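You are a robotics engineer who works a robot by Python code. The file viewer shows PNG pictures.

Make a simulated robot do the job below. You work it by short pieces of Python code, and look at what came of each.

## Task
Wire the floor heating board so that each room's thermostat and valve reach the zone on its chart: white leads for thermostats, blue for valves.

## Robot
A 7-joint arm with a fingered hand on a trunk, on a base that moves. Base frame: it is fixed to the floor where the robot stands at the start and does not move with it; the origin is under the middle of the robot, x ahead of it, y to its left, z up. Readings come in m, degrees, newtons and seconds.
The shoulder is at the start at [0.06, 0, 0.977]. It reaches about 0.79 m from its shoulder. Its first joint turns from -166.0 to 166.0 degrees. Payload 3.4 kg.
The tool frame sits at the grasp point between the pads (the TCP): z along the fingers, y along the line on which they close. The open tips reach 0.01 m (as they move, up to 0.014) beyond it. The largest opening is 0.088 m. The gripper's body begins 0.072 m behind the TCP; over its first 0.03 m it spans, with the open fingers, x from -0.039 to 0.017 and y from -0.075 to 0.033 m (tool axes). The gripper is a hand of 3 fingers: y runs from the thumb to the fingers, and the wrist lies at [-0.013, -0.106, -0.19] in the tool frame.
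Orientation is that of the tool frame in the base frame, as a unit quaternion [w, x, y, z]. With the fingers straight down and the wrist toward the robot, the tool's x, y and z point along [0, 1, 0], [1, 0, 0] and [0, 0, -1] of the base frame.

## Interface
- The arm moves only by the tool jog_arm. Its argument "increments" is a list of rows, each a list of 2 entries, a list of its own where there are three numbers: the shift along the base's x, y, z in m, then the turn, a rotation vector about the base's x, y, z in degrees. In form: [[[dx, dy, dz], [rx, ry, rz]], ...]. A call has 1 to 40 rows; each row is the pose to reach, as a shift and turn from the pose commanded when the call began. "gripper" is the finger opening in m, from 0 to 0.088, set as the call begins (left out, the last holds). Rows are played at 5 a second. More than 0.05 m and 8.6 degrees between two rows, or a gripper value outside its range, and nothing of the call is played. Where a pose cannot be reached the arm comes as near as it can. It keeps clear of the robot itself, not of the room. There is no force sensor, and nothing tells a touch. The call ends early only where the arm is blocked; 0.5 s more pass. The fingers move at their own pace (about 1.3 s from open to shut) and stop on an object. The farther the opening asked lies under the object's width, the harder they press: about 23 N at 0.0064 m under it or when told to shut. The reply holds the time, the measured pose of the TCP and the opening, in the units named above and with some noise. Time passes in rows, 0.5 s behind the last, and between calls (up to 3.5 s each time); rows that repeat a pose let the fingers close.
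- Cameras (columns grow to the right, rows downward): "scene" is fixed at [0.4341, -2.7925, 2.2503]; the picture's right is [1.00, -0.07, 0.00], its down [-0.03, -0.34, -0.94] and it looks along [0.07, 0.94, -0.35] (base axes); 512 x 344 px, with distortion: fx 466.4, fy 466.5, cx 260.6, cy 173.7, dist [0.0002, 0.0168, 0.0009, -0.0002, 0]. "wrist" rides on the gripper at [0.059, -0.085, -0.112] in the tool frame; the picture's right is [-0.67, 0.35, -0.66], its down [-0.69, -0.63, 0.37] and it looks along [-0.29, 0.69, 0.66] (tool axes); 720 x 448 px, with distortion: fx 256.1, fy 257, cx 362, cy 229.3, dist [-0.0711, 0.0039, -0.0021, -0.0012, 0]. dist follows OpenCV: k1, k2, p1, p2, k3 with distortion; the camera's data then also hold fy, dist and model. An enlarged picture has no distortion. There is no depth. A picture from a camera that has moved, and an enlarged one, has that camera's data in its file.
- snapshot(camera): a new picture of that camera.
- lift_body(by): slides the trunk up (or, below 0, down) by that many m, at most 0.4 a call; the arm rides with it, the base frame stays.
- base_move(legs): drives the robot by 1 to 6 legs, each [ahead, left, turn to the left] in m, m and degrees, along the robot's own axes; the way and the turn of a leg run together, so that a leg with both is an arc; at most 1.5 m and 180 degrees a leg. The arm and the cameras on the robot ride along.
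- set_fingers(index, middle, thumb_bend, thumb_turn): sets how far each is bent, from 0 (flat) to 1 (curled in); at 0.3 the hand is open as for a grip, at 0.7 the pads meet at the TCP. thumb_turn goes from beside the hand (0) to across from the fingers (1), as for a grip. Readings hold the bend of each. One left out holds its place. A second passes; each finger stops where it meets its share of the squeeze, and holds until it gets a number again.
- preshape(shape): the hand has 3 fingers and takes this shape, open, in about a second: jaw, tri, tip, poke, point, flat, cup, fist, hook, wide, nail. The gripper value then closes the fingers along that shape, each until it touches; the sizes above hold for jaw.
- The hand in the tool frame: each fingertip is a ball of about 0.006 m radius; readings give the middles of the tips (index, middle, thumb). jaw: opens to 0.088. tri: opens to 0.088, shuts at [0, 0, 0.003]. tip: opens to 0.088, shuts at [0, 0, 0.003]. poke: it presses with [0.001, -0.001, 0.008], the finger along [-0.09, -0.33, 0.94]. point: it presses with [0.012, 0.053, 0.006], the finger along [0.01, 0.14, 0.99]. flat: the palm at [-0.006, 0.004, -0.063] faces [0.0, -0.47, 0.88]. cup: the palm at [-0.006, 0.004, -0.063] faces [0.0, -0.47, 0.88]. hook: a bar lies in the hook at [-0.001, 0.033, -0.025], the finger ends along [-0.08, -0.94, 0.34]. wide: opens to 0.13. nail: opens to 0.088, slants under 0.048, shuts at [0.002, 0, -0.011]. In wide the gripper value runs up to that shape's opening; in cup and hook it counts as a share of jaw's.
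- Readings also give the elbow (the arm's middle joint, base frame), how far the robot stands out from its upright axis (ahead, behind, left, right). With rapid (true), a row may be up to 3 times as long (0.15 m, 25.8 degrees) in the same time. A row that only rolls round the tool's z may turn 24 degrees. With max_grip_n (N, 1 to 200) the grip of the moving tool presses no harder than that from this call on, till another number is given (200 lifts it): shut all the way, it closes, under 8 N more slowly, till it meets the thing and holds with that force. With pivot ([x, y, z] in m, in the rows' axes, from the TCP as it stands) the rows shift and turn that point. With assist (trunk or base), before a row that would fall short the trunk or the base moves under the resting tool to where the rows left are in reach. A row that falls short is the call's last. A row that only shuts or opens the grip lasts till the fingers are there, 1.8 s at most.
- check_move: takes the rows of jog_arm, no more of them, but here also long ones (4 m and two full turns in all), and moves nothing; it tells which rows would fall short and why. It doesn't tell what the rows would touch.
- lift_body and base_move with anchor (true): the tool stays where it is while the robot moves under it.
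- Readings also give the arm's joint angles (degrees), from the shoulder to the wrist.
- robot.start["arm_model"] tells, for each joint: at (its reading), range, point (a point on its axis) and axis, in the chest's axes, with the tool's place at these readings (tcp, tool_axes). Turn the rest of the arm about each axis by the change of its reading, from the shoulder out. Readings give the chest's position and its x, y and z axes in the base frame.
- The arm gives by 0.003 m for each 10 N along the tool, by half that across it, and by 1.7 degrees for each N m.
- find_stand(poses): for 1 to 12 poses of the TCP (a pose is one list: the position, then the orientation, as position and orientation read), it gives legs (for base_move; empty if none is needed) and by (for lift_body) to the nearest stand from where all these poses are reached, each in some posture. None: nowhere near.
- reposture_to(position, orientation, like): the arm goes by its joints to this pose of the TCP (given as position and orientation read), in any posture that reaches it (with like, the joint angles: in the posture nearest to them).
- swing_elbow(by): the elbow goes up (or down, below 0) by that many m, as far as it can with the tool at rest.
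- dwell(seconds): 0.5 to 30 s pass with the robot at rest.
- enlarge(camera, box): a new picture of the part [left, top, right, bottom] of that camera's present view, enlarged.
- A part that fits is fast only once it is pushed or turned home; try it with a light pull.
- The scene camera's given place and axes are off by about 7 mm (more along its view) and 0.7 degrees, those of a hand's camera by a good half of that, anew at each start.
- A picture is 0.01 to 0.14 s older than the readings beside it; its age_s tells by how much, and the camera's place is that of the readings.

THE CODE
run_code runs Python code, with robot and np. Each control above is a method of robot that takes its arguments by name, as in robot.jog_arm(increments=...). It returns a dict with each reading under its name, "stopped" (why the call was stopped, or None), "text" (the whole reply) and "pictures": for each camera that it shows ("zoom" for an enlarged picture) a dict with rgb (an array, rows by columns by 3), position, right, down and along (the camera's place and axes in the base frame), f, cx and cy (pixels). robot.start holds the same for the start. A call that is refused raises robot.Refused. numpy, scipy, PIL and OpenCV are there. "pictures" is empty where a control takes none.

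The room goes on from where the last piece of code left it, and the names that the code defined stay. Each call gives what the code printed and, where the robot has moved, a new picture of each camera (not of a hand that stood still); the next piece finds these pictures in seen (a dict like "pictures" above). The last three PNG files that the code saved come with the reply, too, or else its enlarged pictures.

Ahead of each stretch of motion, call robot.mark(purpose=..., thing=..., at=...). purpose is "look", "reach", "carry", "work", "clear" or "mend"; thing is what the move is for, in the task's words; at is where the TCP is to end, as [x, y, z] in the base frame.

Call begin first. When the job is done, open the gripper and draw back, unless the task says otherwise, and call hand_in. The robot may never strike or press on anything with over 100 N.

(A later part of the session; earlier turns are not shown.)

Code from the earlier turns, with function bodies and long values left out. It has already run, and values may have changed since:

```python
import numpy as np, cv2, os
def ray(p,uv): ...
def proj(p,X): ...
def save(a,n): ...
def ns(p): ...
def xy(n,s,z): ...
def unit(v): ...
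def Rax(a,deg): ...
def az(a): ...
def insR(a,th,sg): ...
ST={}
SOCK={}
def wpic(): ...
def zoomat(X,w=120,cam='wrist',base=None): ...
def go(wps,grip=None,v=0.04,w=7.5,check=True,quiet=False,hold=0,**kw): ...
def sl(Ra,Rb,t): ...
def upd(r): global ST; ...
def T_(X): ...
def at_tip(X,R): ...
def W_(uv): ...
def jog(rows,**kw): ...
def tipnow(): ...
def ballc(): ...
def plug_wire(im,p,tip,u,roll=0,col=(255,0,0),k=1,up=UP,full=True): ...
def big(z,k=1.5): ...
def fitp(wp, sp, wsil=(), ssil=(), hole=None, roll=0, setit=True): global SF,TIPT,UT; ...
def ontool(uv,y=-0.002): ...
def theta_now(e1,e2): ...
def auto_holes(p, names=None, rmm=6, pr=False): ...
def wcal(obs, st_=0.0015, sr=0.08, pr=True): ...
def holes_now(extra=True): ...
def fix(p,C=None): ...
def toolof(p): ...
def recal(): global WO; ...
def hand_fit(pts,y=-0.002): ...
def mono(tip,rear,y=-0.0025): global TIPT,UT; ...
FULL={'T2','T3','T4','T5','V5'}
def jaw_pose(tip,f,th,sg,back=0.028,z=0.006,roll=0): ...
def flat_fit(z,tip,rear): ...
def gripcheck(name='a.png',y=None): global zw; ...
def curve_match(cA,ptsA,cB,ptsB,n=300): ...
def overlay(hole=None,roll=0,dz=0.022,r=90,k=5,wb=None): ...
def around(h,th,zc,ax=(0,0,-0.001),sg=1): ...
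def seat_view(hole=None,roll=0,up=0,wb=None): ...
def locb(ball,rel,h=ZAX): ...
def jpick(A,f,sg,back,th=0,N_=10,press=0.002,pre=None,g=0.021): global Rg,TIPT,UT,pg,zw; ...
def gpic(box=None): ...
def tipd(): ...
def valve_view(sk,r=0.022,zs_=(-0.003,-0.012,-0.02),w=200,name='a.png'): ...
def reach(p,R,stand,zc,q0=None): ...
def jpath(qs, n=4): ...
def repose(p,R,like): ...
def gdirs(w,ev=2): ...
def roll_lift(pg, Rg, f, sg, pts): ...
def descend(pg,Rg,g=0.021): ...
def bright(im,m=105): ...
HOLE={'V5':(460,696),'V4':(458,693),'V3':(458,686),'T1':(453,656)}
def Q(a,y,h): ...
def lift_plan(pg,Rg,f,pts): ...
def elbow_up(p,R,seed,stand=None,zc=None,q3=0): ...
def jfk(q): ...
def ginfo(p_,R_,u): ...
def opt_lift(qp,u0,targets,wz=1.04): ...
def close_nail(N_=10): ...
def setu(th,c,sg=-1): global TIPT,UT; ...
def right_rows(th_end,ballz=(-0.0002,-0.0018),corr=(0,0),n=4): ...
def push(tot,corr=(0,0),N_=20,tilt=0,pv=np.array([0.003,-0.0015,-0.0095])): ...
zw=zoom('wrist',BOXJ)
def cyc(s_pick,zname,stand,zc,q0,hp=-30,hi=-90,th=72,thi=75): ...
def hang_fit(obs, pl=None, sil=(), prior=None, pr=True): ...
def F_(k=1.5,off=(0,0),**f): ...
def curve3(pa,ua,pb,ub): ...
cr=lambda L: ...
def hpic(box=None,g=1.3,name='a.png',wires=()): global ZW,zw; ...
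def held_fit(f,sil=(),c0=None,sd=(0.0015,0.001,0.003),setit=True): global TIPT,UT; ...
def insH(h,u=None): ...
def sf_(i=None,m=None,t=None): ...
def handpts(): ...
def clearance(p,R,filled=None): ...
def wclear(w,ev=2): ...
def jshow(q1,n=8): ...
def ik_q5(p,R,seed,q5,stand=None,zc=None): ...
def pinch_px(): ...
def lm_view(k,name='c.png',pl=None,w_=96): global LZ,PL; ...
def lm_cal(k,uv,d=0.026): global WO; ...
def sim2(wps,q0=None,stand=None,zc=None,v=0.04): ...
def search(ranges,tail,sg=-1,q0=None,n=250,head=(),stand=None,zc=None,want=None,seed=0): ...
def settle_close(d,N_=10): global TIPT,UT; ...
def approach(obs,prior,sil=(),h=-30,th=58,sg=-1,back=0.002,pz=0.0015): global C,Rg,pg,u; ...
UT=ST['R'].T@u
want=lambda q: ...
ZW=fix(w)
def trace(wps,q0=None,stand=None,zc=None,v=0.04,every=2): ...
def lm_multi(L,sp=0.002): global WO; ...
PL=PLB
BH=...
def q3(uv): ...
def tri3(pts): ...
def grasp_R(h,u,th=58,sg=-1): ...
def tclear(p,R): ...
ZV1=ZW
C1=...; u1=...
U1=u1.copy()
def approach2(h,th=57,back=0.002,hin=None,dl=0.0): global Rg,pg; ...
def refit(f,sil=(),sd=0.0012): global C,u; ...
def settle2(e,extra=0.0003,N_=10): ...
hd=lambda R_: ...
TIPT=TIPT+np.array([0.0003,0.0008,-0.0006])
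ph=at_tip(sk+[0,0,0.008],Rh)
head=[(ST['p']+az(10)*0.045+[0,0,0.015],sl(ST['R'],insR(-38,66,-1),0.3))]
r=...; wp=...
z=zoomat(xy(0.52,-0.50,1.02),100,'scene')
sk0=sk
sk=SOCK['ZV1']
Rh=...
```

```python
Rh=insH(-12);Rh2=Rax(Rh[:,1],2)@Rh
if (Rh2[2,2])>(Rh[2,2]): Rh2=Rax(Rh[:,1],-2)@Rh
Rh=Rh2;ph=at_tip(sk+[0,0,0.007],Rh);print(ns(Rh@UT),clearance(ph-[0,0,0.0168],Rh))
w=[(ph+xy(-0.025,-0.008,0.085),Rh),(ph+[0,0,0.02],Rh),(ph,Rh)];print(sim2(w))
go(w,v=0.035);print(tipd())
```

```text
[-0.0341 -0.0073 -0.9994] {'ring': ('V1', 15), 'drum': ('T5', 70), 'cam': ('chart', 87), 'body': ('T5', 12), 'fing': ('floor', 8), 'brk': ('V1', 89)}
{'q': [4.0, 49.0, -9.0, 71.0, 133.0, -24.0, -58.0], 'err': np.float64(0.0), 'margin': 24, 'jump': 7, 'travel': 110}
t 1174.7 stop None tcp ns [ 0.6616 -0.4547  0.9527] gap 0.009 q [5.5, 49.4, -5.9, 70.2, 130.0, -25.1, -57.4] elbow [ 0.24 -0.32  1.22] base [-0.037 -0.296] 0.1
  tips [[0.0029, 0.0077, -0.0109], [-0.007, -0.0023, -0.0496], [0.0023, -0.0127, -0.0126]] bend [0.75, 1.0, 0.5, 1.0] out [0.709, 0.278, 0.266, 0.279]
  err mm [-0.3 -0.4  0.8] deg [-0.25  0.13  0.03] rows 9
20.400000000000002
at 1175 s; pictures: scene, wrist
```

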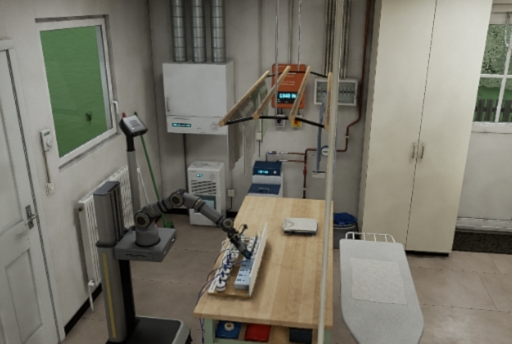

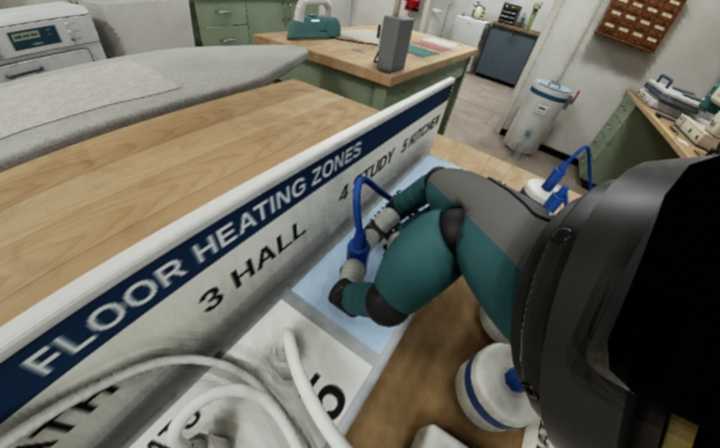

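```python
overlay(None,wb=[290,205,410,280]);lm_view('ZT5');LZ4=LZ
```

```text
sock in wrist pic [567.5879 737.1078] in scene pic [453.3667 679.24  ]
tip-sock [-0.3 -0.5  7.8] u [-0.0353 -0.012  -0.9993]
mm per px 0.0608135820232791
at 1175 s; pictures: a.png, b.png, c.png
```

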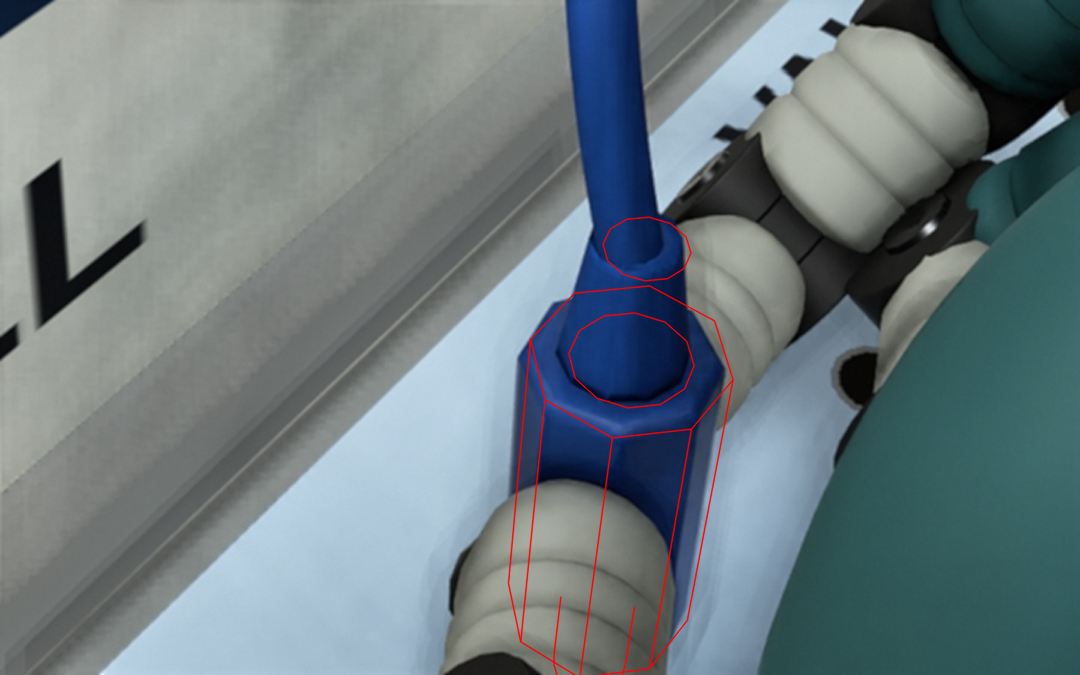

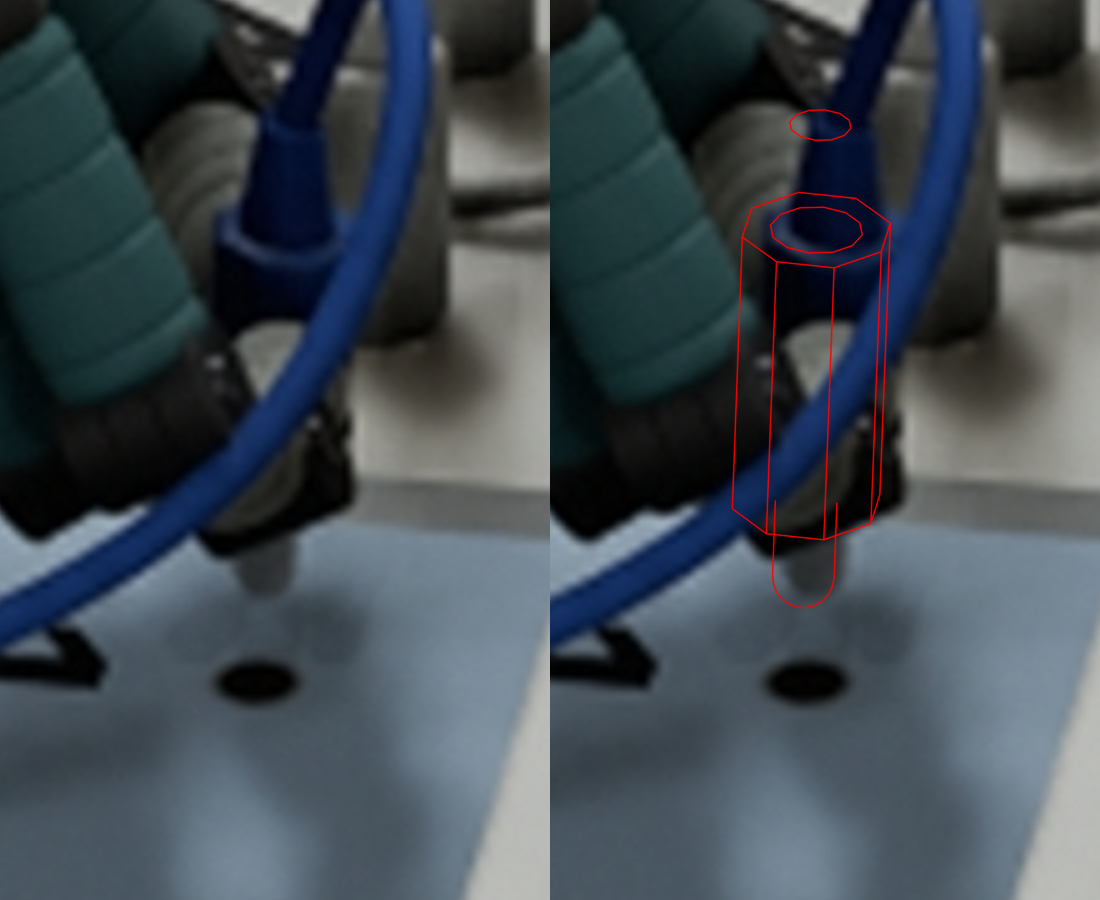

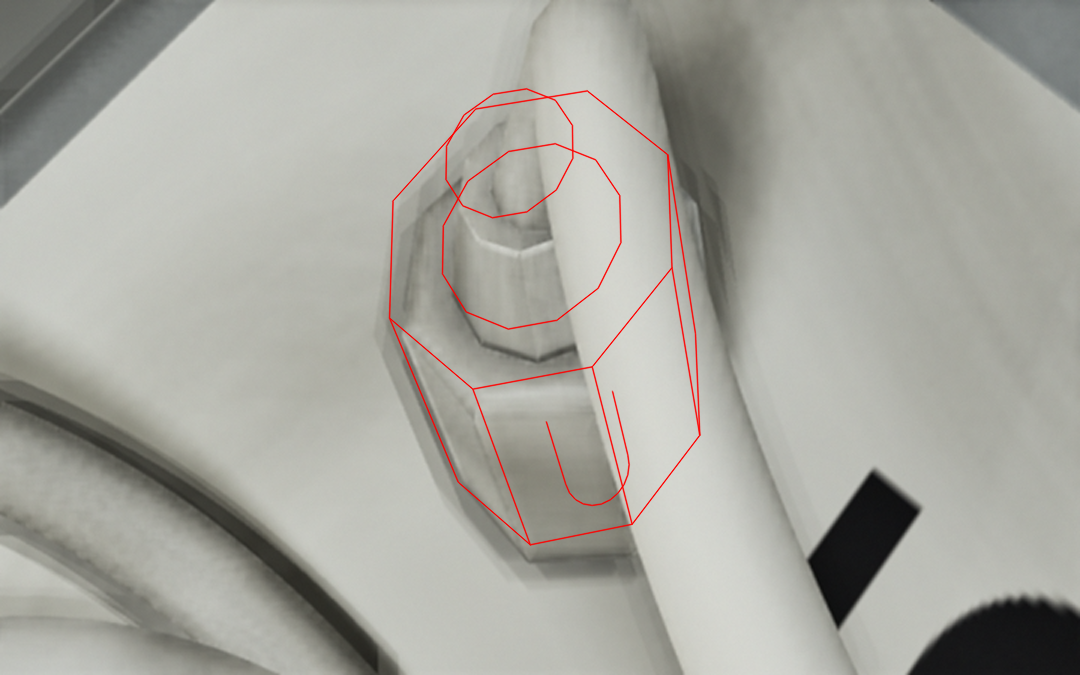

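```python
HOLE['ZV1']=(457,682)
print((proj(fix(zw),SOCK['ZV2'])[0]+.5)*1.5)
lm_multi([(LZ4,'ZT5',(546,266),0.026),(fix(zw),'ZV2',(866,378),0.0)])
T,u=fitp(dict(rel=(636,246),rear=(623,357)),dict(ball=(465,567),rear=(485,228),rel=(494,125)),hole=HOLE['ZV1'])
```

```text
[862.9098 374.1454]
ZT5 [ 1.32 -0.54  0.48]
ZV2 [ 0.45 -0.08  0.18]
WO += [ 1.01 -0.56 -0.17]
res [ 0.  -1.1 -0.4 -0.1 -1.1  0.5 -0.3  0.6 -0.5  0.6 -1.8]
u ns [-0.0569  0.0204 -0.9982] u tool [-0.6304 -0.0135  0.7761] th 50.9 tip tool [-13.   -2.2   8.5] tip-sock [0.4 0.6 8. ] sd [0.25 0.89 0.25]
at 1175 s; pictures: a.png, b.png
```

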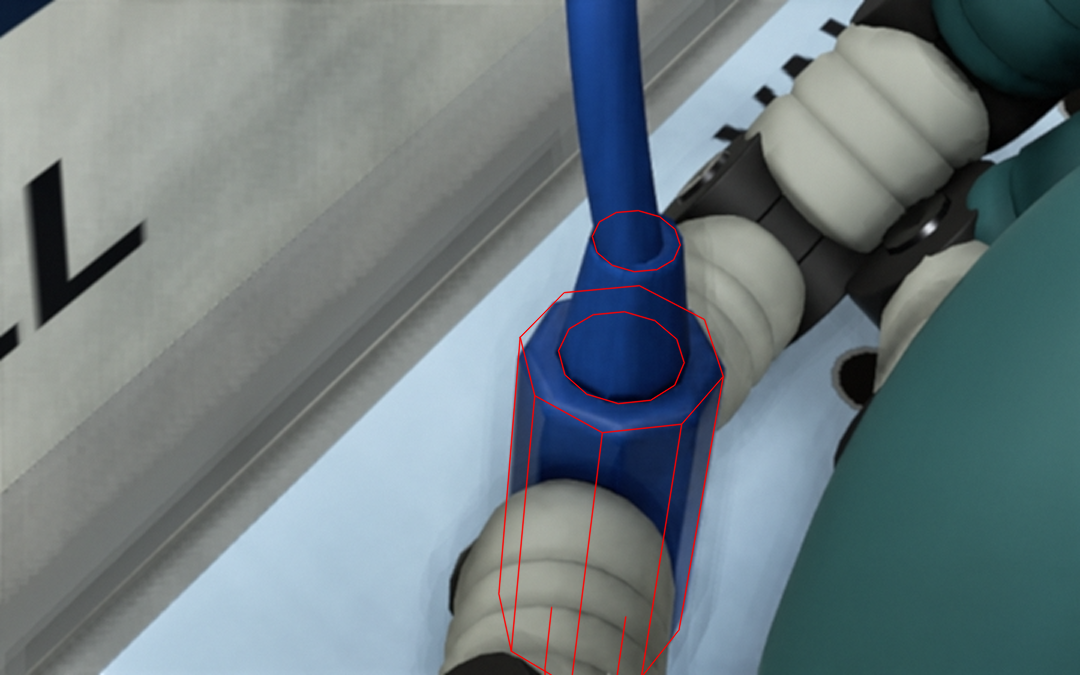

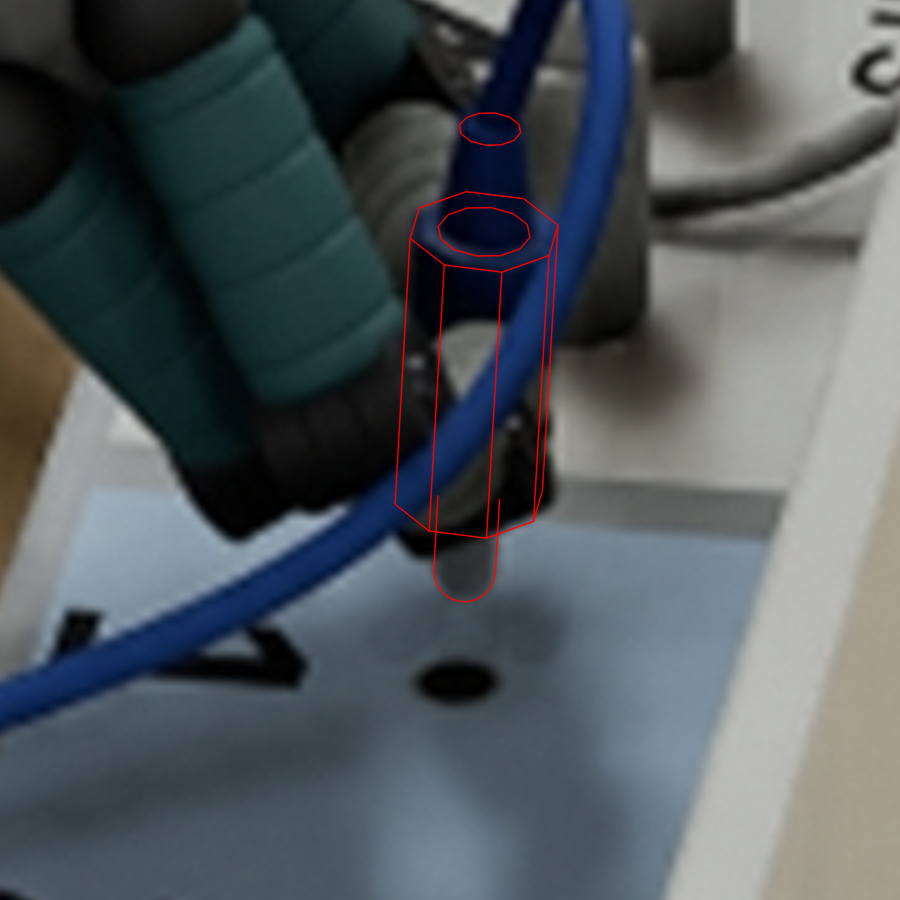

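```python
robot.mark(purpose='work',thing='blue lead of the LOUNGE valve into zone 1',at=(at_tip(sk-[0,0,0.0098],ST['R'])).tolist())
c=xy(-0.6,-0.3,0)*1e-3;c2=xy(-1.3,-0.2,0)*1e-3;p0=ST['p'].copy()
jog([c+[0,0,-0.003],c+[0,0,-0.0062],c+[0,0,-0.0085],(c+c2)/2+[0,0,-0.0105],c2+[0,0,-0.0122]])
print((ns(ST['p']-p0)*1e3).round(1),tipd())
overlay(HOLE['ZV1'],wb=[290,205,410,280])
```

```text
t 1176.0 stop None tcp ns [ 0.6621 -0.4572  0.94  ] gap 0.0091 q [4.7, 50.4, -7.3, 71.0, 128.8, -23.6, -55.0] elbow [ 0.25 -0.32  1.22] base [-0.037 -0.296] 0.1
  tips [[0.0029, 0.0083, -0.012], [-0.007, -0.0023, -0.0496], [0.0035, -0.0114, -0.0115]] bend [0.75, 1.0, 0.5, 1.0] out [0.707, 0.278, 0.266, 0.279]
[ -0.5  -1.9 -12.6] 19.700000000000003
sock in wrist pic [574.1169 670.95  ] in scene pic [453.3667 679.24  ]
tip-sock [-0.  -1.3 -4.6] u [-0.0557  0.0194 -0.9983]
at 1176 s; pictures: scene, wrist, a.png, b.png
```

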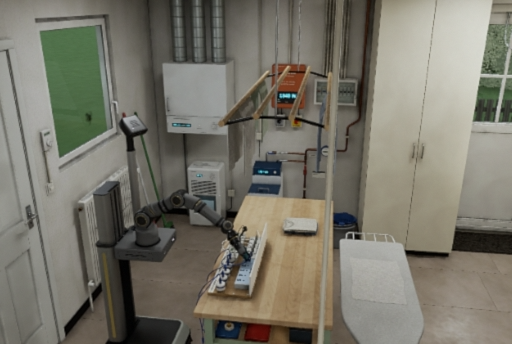

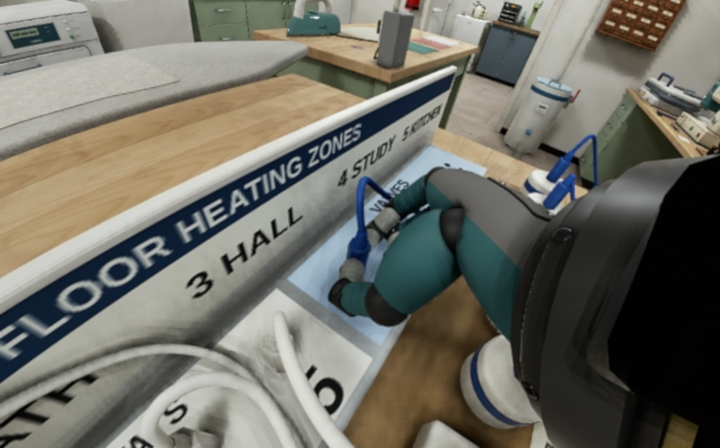

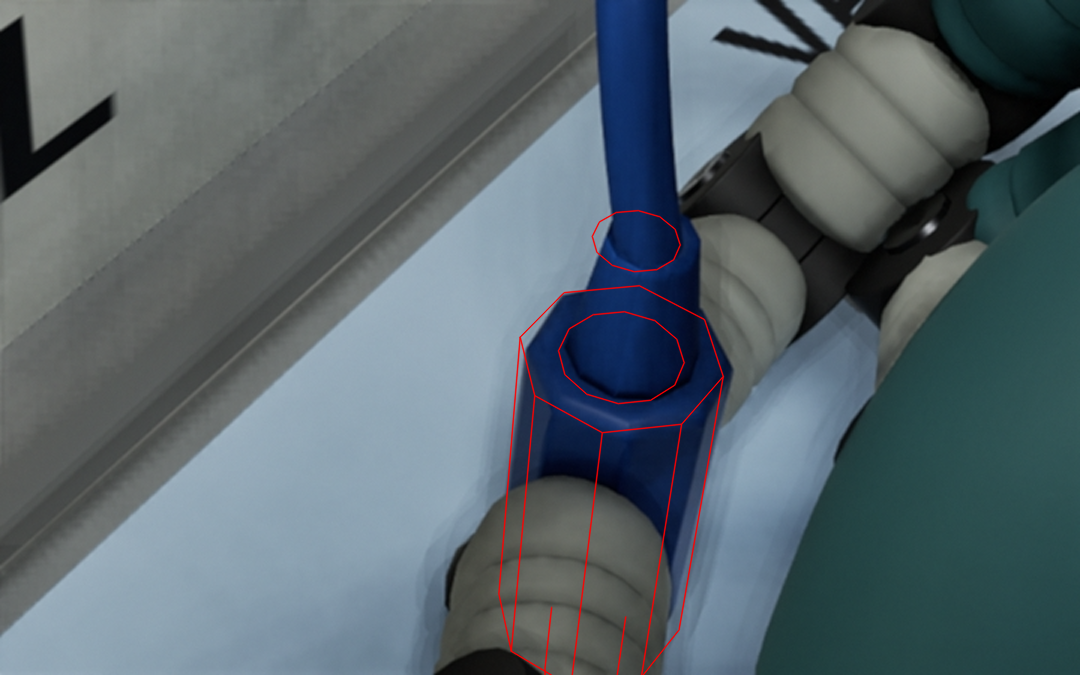

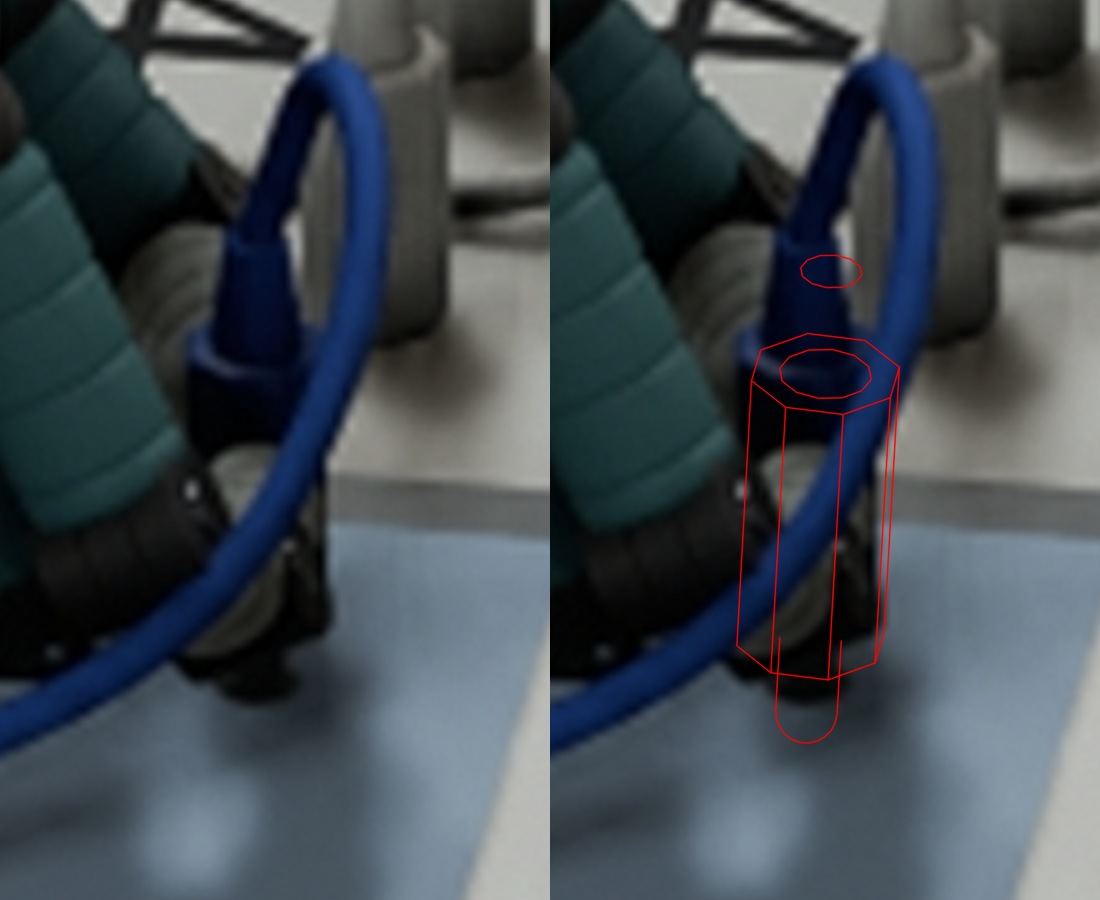

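```python
push(0.0115,(0,0),22);print(tipd())
seat_view(HOLE['ZV1'],wb=[290,205,410,280])
```

```text
t 1177.3 stop None tcp ns [ 0.6612 -0.4541  0.9329] gap 0.0077 q [3.0, 51.6, -10.1, 71.1, 130.3, -22.0, -54.5] elbow [ 0.25 -0.32  1.22] base [-0.037 -0.296] 0.1
  tips [[0.0037, 0.0088, -0.011], [-0.007, -0.0023, -0.0496], [0.0035, -0.0114, -0.0115]] bend [0.75, 1.0, 0.5, 1.0] out [0.708, 0.278, 0.266, 0.279]
moved [-1.   3.1 -7.1]
20.200000000000003
sock in wrist pic [598.3898 577.5456] in scene pic [453.3667 679.24  ]
at 1177 s; pictures: scene, wrist, a.png, b.png
```

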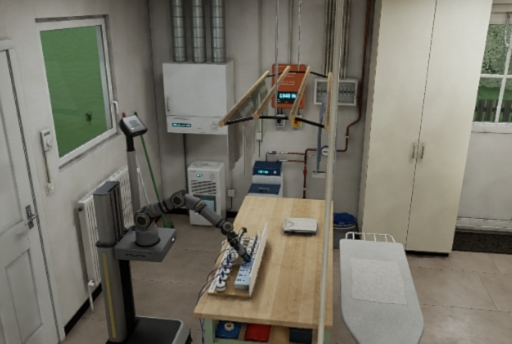

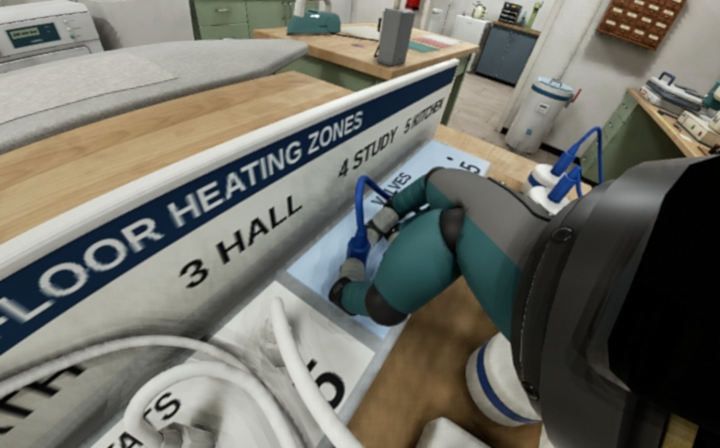

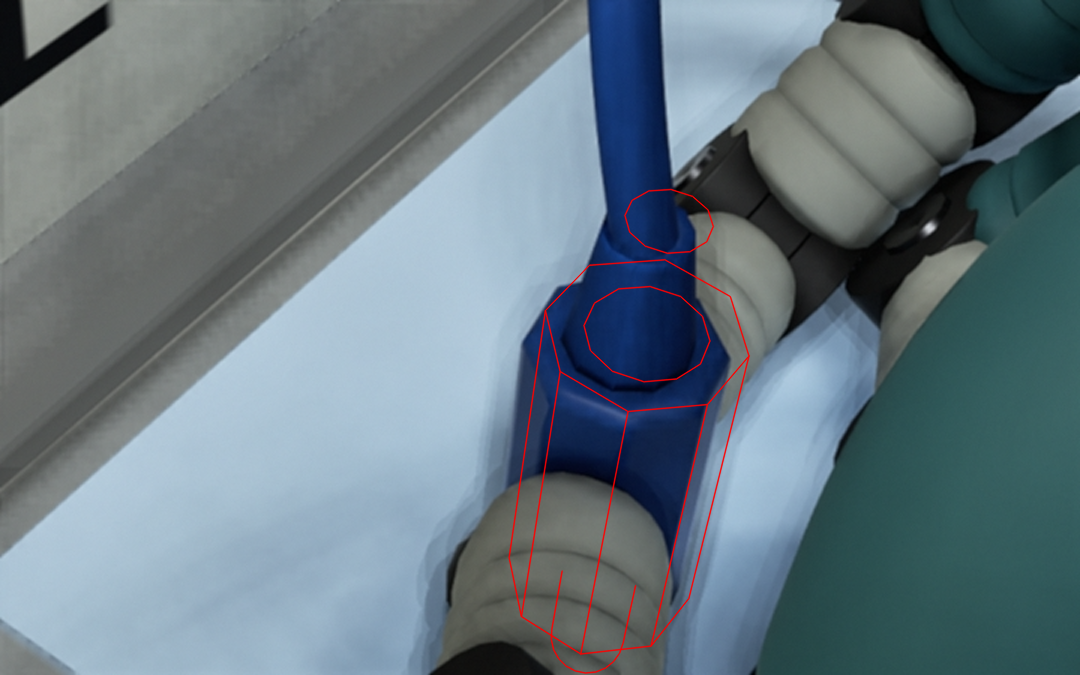

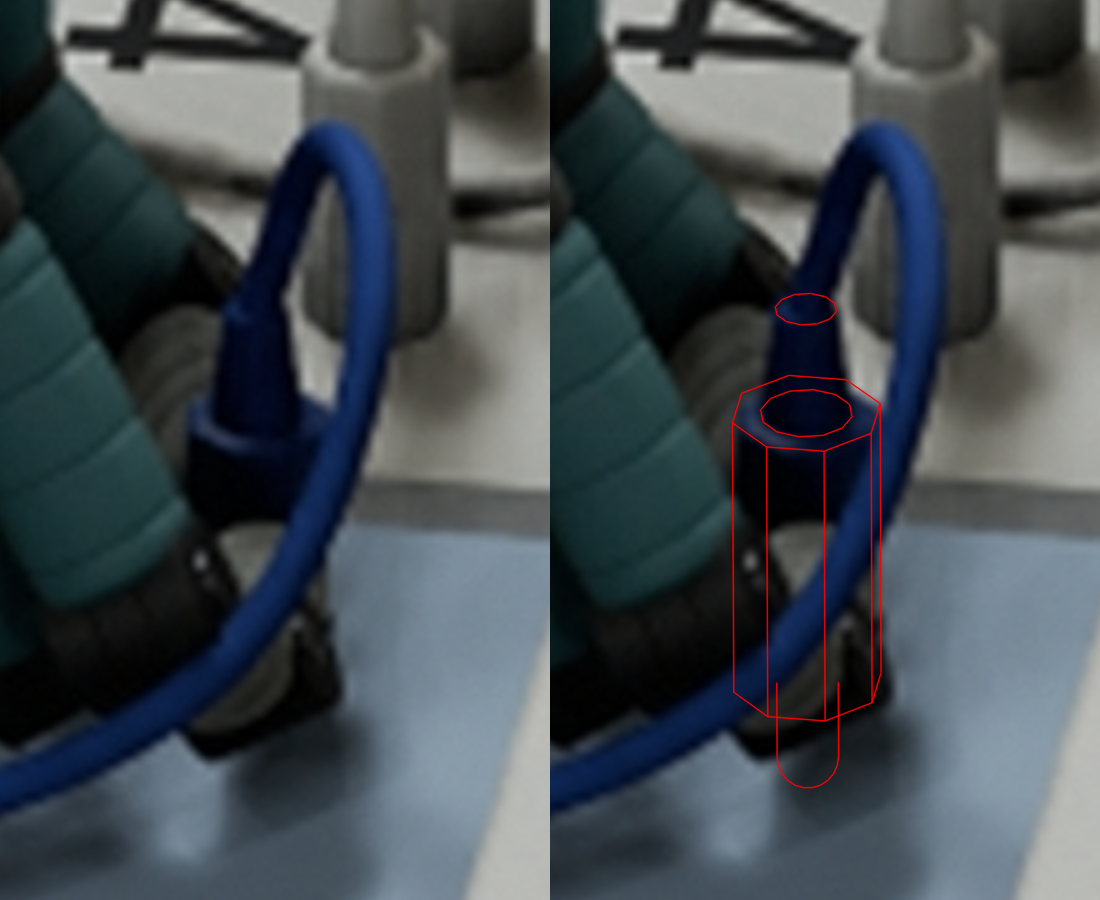

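```python
FULL.add('ZV1') if isinstance(FULL,set) else FULL.append('ZV1')
R_=ST['R'].copy();p0=ST['p'].copy()
pe=xy(0.575,-0.44,1.08)
robot.mark(purpose='clear',thing='blue lead of the LOUNGE valve',at=pe.tolist())
upd(robot.jog_arm(increments=[[[0,0,0.0035],[0,0,0]],[[0,0,0.005],[0,0,0]]],gripper=0.021))
w=[(ST['p']+az(-8)*0.016+[0,0,0.022],R_),(p0+az(5)*0.042+[0,0,0.08],R_),(pe,insR(-15,58,-1))]
go(w,v=0.035)
WO=np.zeros(3)
def roll_fit(Z,C,u,verts,end='rear'):
    # headings (degrees) of the flats, from pixels of the body's corners
    c=C+u*(0.013 if end=='front' else -0.013);A=[]
    e0=unit(az(0)-u*(u@az(0)));e1=unit(az(90)-u*(u@az(90)))
    for uv in verts:
        o,d=ray(Z,W_(uv));X=o+d*((c-o)@u)/(d@u)-c;A.append(np.degrees(np.arctan2(X@e1,X@e0)));print(round(A[-1]),round(np.linalg.norm(X)*1e3,1),end='; ')
    m=np.degrees(np.angle(np.mean(np.exp(8j*np.radians(A)))))/8+22.5;m=m%45;print('flats at',round(m-90),round(m-45),round(m));return m
roll_fit(ZV1,C1,u1,[(414,373),(449,414),(517,414),(574,374),(550,281)])
roll_fit(ZV1,C1,u1,[(560,510),(620,513),(671,473),(682,421)],'front')
z=zoomat(xy(0.57,-0.47,0.98),100,'scene');save(big(z),'a.png')
```

```text
t 1181.1 stop None tcp ns [ 0.576  -0.4416  1.0799] gap 0.0215 q [10.7, 19.9, 1.3, 91.2, 137.3, -33.1, -74.7] elbow [ 0.14 -0.32  1.31] base [-0.037 -0.296] 0.1
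  tips [[0.0021, 0.0158, -0.0115], [-0.0072, -0.003, -0.0395], [0.0027, -0.0169, -0.0111]] bend [0.71, 0.93, 0.5, 1.0] out [0.624, 0.278, 0.266, 0.279]
  err mm [ 1.  -1.6 -0.1] deg [ 0.29 -0.48  0.3 ] rows 7
94 6.4; 51 6.4; 4 6.2; -42 6.4; -130 6.3; flats at -63 -18 27
58 6.2; 8 5.9; -45 5.7; -93 6.3; flats at -63 -18 27
at 1181 s; pictures: scene, wrist, a.png
```

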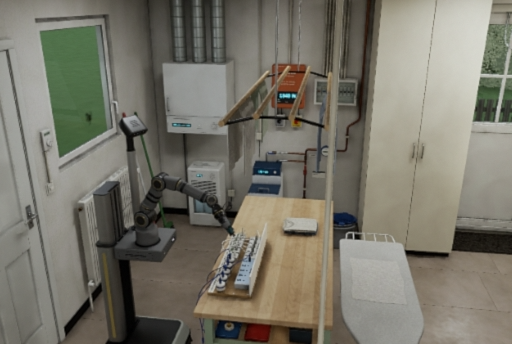

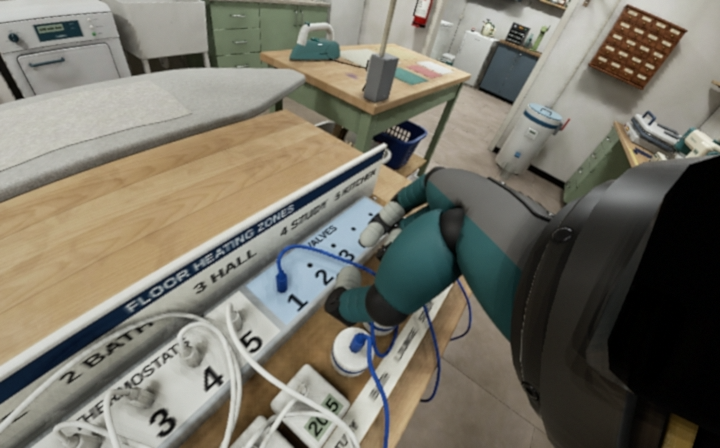

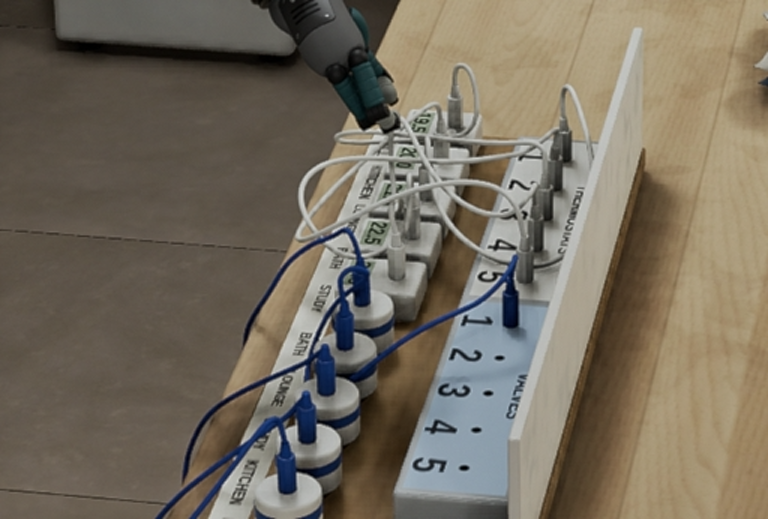

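```python
zsz=zoomat(xy(0.61,-0.50,0.96),50,'scene');ZS=fix(zsz);save(big(zsz),'b.png')
hpic([250,215,410,315],g=1.0)
```

```text
at 1181 s; pictures: b.png, a.png
```

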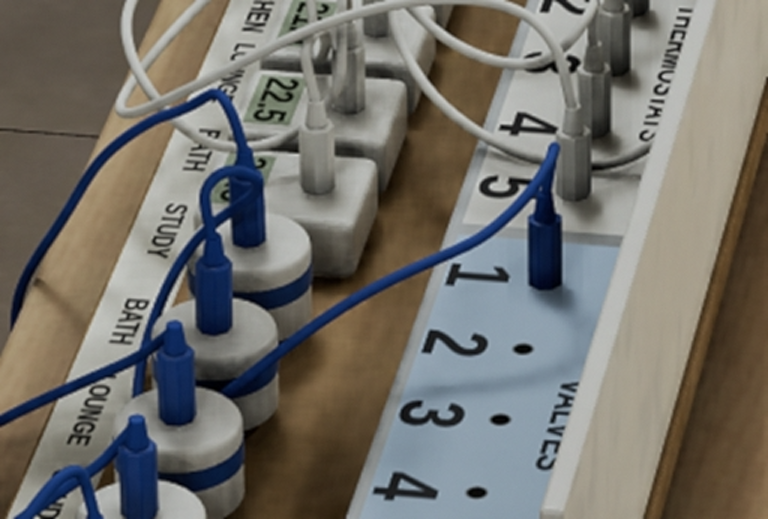

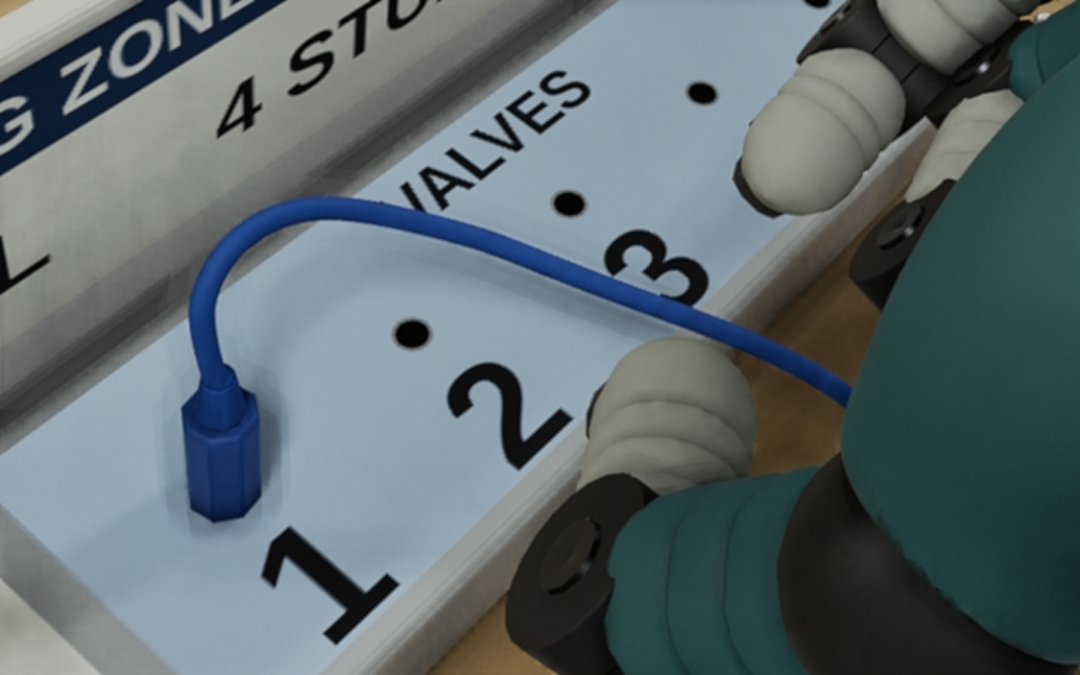

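```python
ua=[W_(a) for a in[(205,300),(235,243),(300,210),(400,220),(500,246),(600,283),(700,322),(840,393)]]
ub=[W_(a) for a in[(548,180),(553,150),(543,178),(505,217),(440,258),(360,295),(290,342),(228,390)]]
print(curve3(ZW,ua,ZS,ub[1:]).round(3))
Cg=BH['V1'];ug=U1
Rg=grasp_R(-18,ug,60);pg=Cg-Rg@np.array([0.0003,-0.001,-0.008]);pre=pg+az(-12)*0.038+[0,0,0.010];print(tclear(pg,Rg))
wp,r=search([[(0.385,0.42),(-0.50,-0.36),(1.02,1.08),(-45,10),(55,78)],[(0.355,0.385),(-0.48,-0.38),(0.82,0.88),(-45,0),(55,75)]],[(pre,Rg)],n=250,want=lambda q:300*(q[1]<0))
trace(wp,every=2)
```

```text
[[ 0.66  -0.457  0.985  0.001]
 [ 0.662 -0.464  0.99   0.002]
 [ 0.661 -0.477  0.988  0.   ]
 [ 0.653 -0.491  0.981  0.   ]
 [ 0.64  -0.502  0.974  0.   ]
 [ 0.625 -0.512  0.968  0.   ]
 [ 0.608 -0.522  0.963  0.   ]
 [ 0.584 -0.536  0.951  0.   ]]
{'ring': 62, 'drum': 77, 'cam': 43, 'body': 34, 'fing': 16, 'brk': 65}
[[0.416, -0.399, 1.03, -8.274, 59.595], [0.382, -0.38, 0.82, -13.134, 71.135]] {'q': [11.0, 80.0, 2.0, 102.0, 29.0, -48.0, 42.0], 'err': np.float64(0.0), 'margin': 6, 'jump': 11, 'travel': 476}
0 [ 0.564 -0.435  1.079] [10.0, 17.0, 1.0, 95.0, 136.0, -33.0, -73.0] elb [ 0.13 -0.31  1.32] wr [ 0.43 -0.36  1.23] hand-table 208
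2 [ 0.503 -0.422  1.072] [7.0, 6.0, -1.0, 111.0, 129.0, -32.0, -63.0] elb [ 0.08 -0.3   1.34] wr [ 0.37 -0.34  1.23] hand-table 201
4 [ 0.434 -0.406  1.047] [5.0, -6.0, -0.0, 129.0, 120.0, -34.0, -49.0] elb [ 0.03 -0.3   1.34] wr [ 0.31 -0.32  1.2 ] hand-table 181
6 [ 0.4   -0.391  0.984] [4.0, -3.0, 3.0, 138.0, 108.0, -33.0, -33.0] elb [ 0.04 -0.3   1.34] wr [ 0.29 -0.3   1.15] hand-table 136
8 [ 0.388 -0.384  0.91 ] [4.0, 9.0, 4.0, 141.0, 89.0, -33.0, -11.0] elb [ 0.1  -0.3   1.33] wr [ 0.28 -0.3   1.08] hand-table 87
10 [ 0.382 -0.38   0.835] [3.0, 26.0, 3.0, 138.0, 72.0, -35.0, 7.0] elb [ 0.17 -0.3   1.3 ] wr [ 0.28 -0.29  1.01] hand-table 64
12 [ 0.388 -0.383  0.76 ] [5.0, 45.0, 3.0, 132.0, 50.0, -42.0, 29.0] elb [ 0.23 -0.31  1.24] wr [ 0.28 -0.3   0.93] hand-table 67
14 [ 0.408 -0.392  0.688] [8.0, 63.0, 3.0, 120.0, 37.0, -47.0, 39.0] elb [ 0.27 -0.33  1.17] wr [ 0.29 -0.32  0.85] hand-table 58
16 [ 0.432 -0.404  0.632] [11.0, 77.0, 2.0, 105.0, 30.0, -48.0, 42.0] elb [ 0.28 -0.34  1.11] wr [ 0.3  -0.34  0.79] hand-table 73
17 [ 0.438 -0.407  0.621] [11.0, 80.0, 2.0, 102.0, 29.0, -48.0, 42.0] elb [ 0.28 -0.35  1.09] wr [ 0.31 -0.34  0.78] hand-table 80
at 1181 s; pictures: none, as the robot has not moved
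```

```python
robot.mark(purpose='reach',thing='blue lead of the BATH valve',at=pg.tolist())
w=[(xy(0.41,-0.40,1.045),insR(-10,60,-1)),(xy(0.375,-0.385,0.82),insR(-13,70,-1)),(pre,Rg)];print(sim2(w))
go(w,grip=0.024,v=0.045)
```

```text
{'q': [13.0, 80.0, 3.0, 102.0, 29.0, -48.0, 41.0], 'err': np.float64(0.0), 'margin': 4, 'jump': 14, 'travel': 489}
t 1184.7 stop None tcp ns [ 0.436  -0.4036  0.6189] gap 0.0243 q [9.7, 79.7, 1.8, 101.8, 31.1, -47.2, 41.4] elbow [ 0.28 -0.34  1.09] base [-0.037 -0.296] 0.1
  tips [[0.0022, 0.0179, -0.0104], [-0.0072, -0.003, -0.0395], [0.0022, -0.019, -0.0106]] bend [0.7, 0.93, 0.5, 1.0] out [0.489, 0.278, 0.266, 0.279]
  err mm [-1.7  3.6 -1.8] deg [-0.27  0.48 -0.26] rows 16
at 1185 s; pictures: scene, wrist
```

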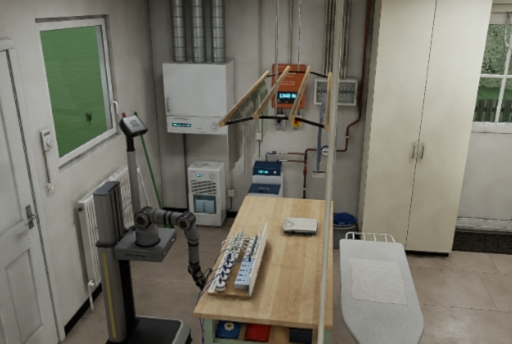

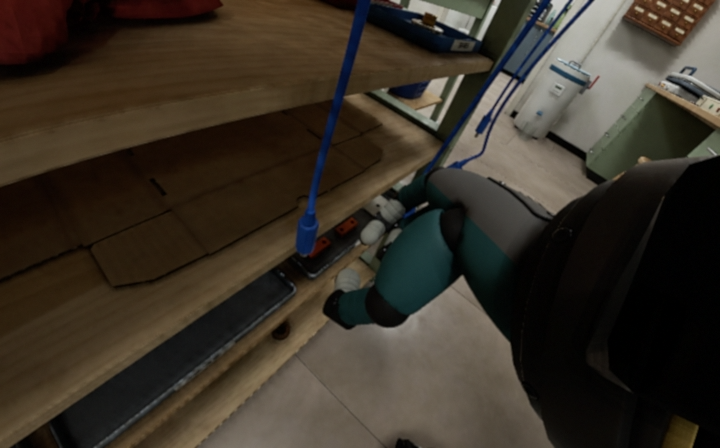

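```python
WB2=fix(wpic());z=zoomat(Cg,120,'wrist');zw=z;ZW=fix(z);ST['p'],ST['R']=toolof(zw)
save(np.clip(big(zw)*1.8,0,255).astype(np.uint8),'a.png');print((proj(ZW,Cg)[0]+.5)*1.5)
```

```text
[551.1554 341.8947]
at 1185 s; pictures: a.png
```

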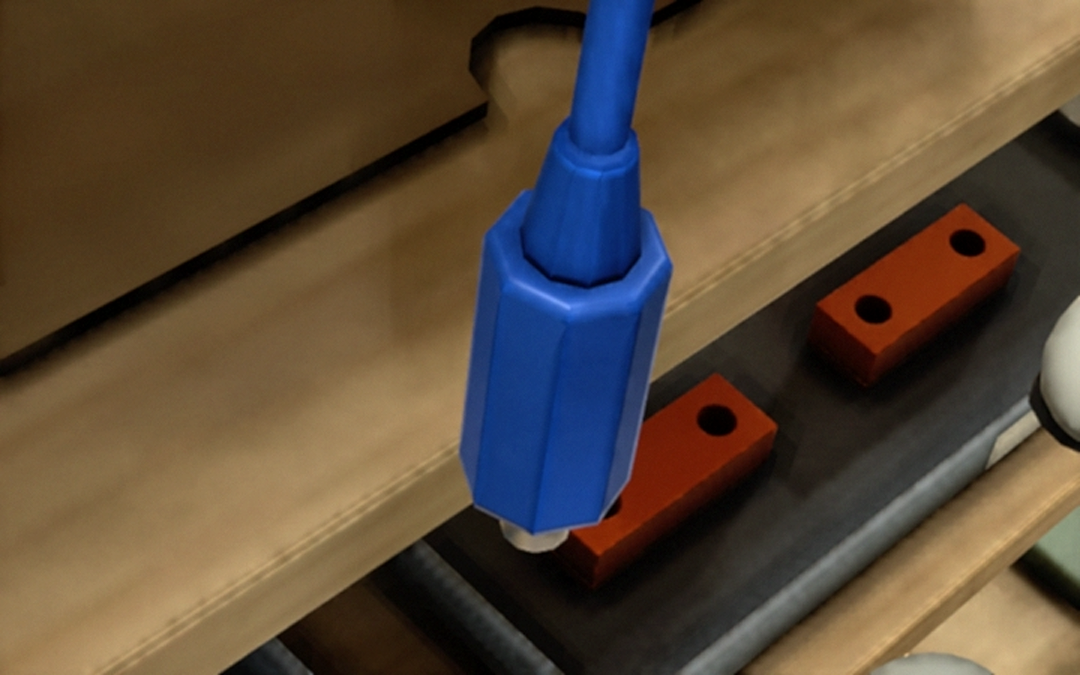

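```python
obs=[(ZW,F_(rel=(597,142),rear=(581,246),front=(546,467),ball=(535,518)),0.0002),(ZV1,F_(rel=(447,303),rear=(497,345),front=(613,452)),0.0008)]
sil=[(ZW,[W_(a) for a in[(485,238),(672,264),(460,452),(632,478)]])]
C,u=hang_fit(obs,sil=sil,prior=(Cg,np.array([0.005,0.005,0.003])))
roll_fit(ZW,C,u,[(473,503),(534,533),(599,523),(632,478)],'front')
save(plug_wire(np.clip(big(zw)*1.8,0,255).astype(np.uint8),ZW,C+u*(PL['pin']+0.013),u,k=1.5),'a.png')
```

```text
C [ 0.4698 -0.3995  0.6169] u [ 0. -0. -1.] sd [0.3 0.3 0.5] [0.01 0.01 0.01] cost 10.0
98 6.5; 50 6.4; 5 6.6; -40 6.7; flats at -62 -17 28
at 1185 s; pictures: a.png
```

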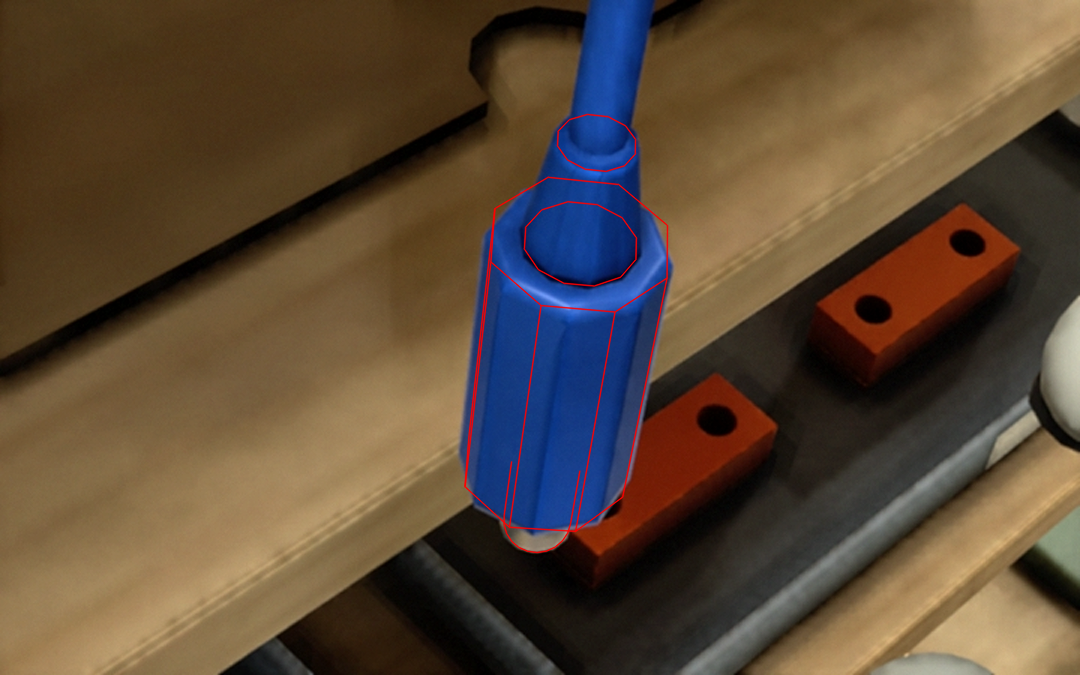

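```python
CT0=np.array([0.0005,-0.002,-0.008])
def approach3(h,th=59,hin=None):
    global Rg,pg
    Rg=grasp_R(h,u,th);pg=C-Rg@(CT0+[0,0.001,0]);print(tclear(pg,Rg))
    assert min(tclear(pg,Rg).values())>2
    hv=-unit(Rg[:,2]-u*(u@Rg[:,2])) if hin is None else az(hin)
    go([(pg+hv*0.016-u*0.003,Rg),(pg,Rg)],v=0.014)
approach3(-17,60)
```

```text
{'ring': 65, 'drum': 82, 'cam': 45, 'body': 37, 'fing': 19, 'brk': 67}
t 1186.1 stop None tcp ns [ 0.4735 -0.4028  0.6122] gap 0.0243 q [8.4, 83.2, 2.1, 92.4, 35.1, -43.6, 38.1] elbow [ 0.28 -0.34  1.08] base [-0.037 -0.296] 0.1
  tips [[0.0022, 0.0179, -0.0104], [-0.0072, -0.003, -0.0395], [0.0022, -0.019, -0.0106]] bend [0.7, 0.93, 0.5, 1.0] out [0.524, 0.278, 0.266, 0.279]
  err mm [-0.  -3.3  2.4] deg [ 0.34 -0.25  0.03] rows 5
at 1186 s; pictures: scene, wrist
```

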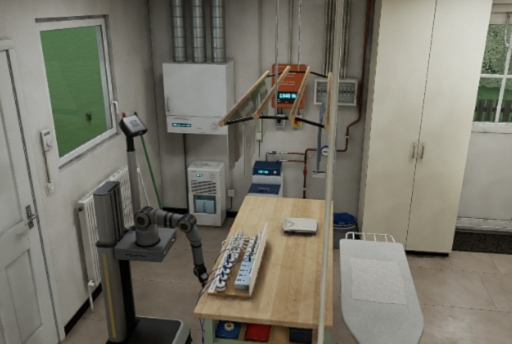

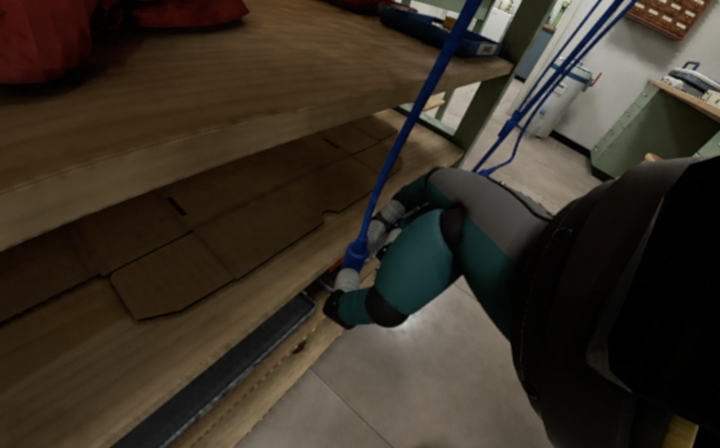

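```python
hpic([290,205,410,280],g=1.8);print(T_(C))
```

```text
[ 0.2 -4.2 -5.4]
at 1186 s; pictures: a.png
```

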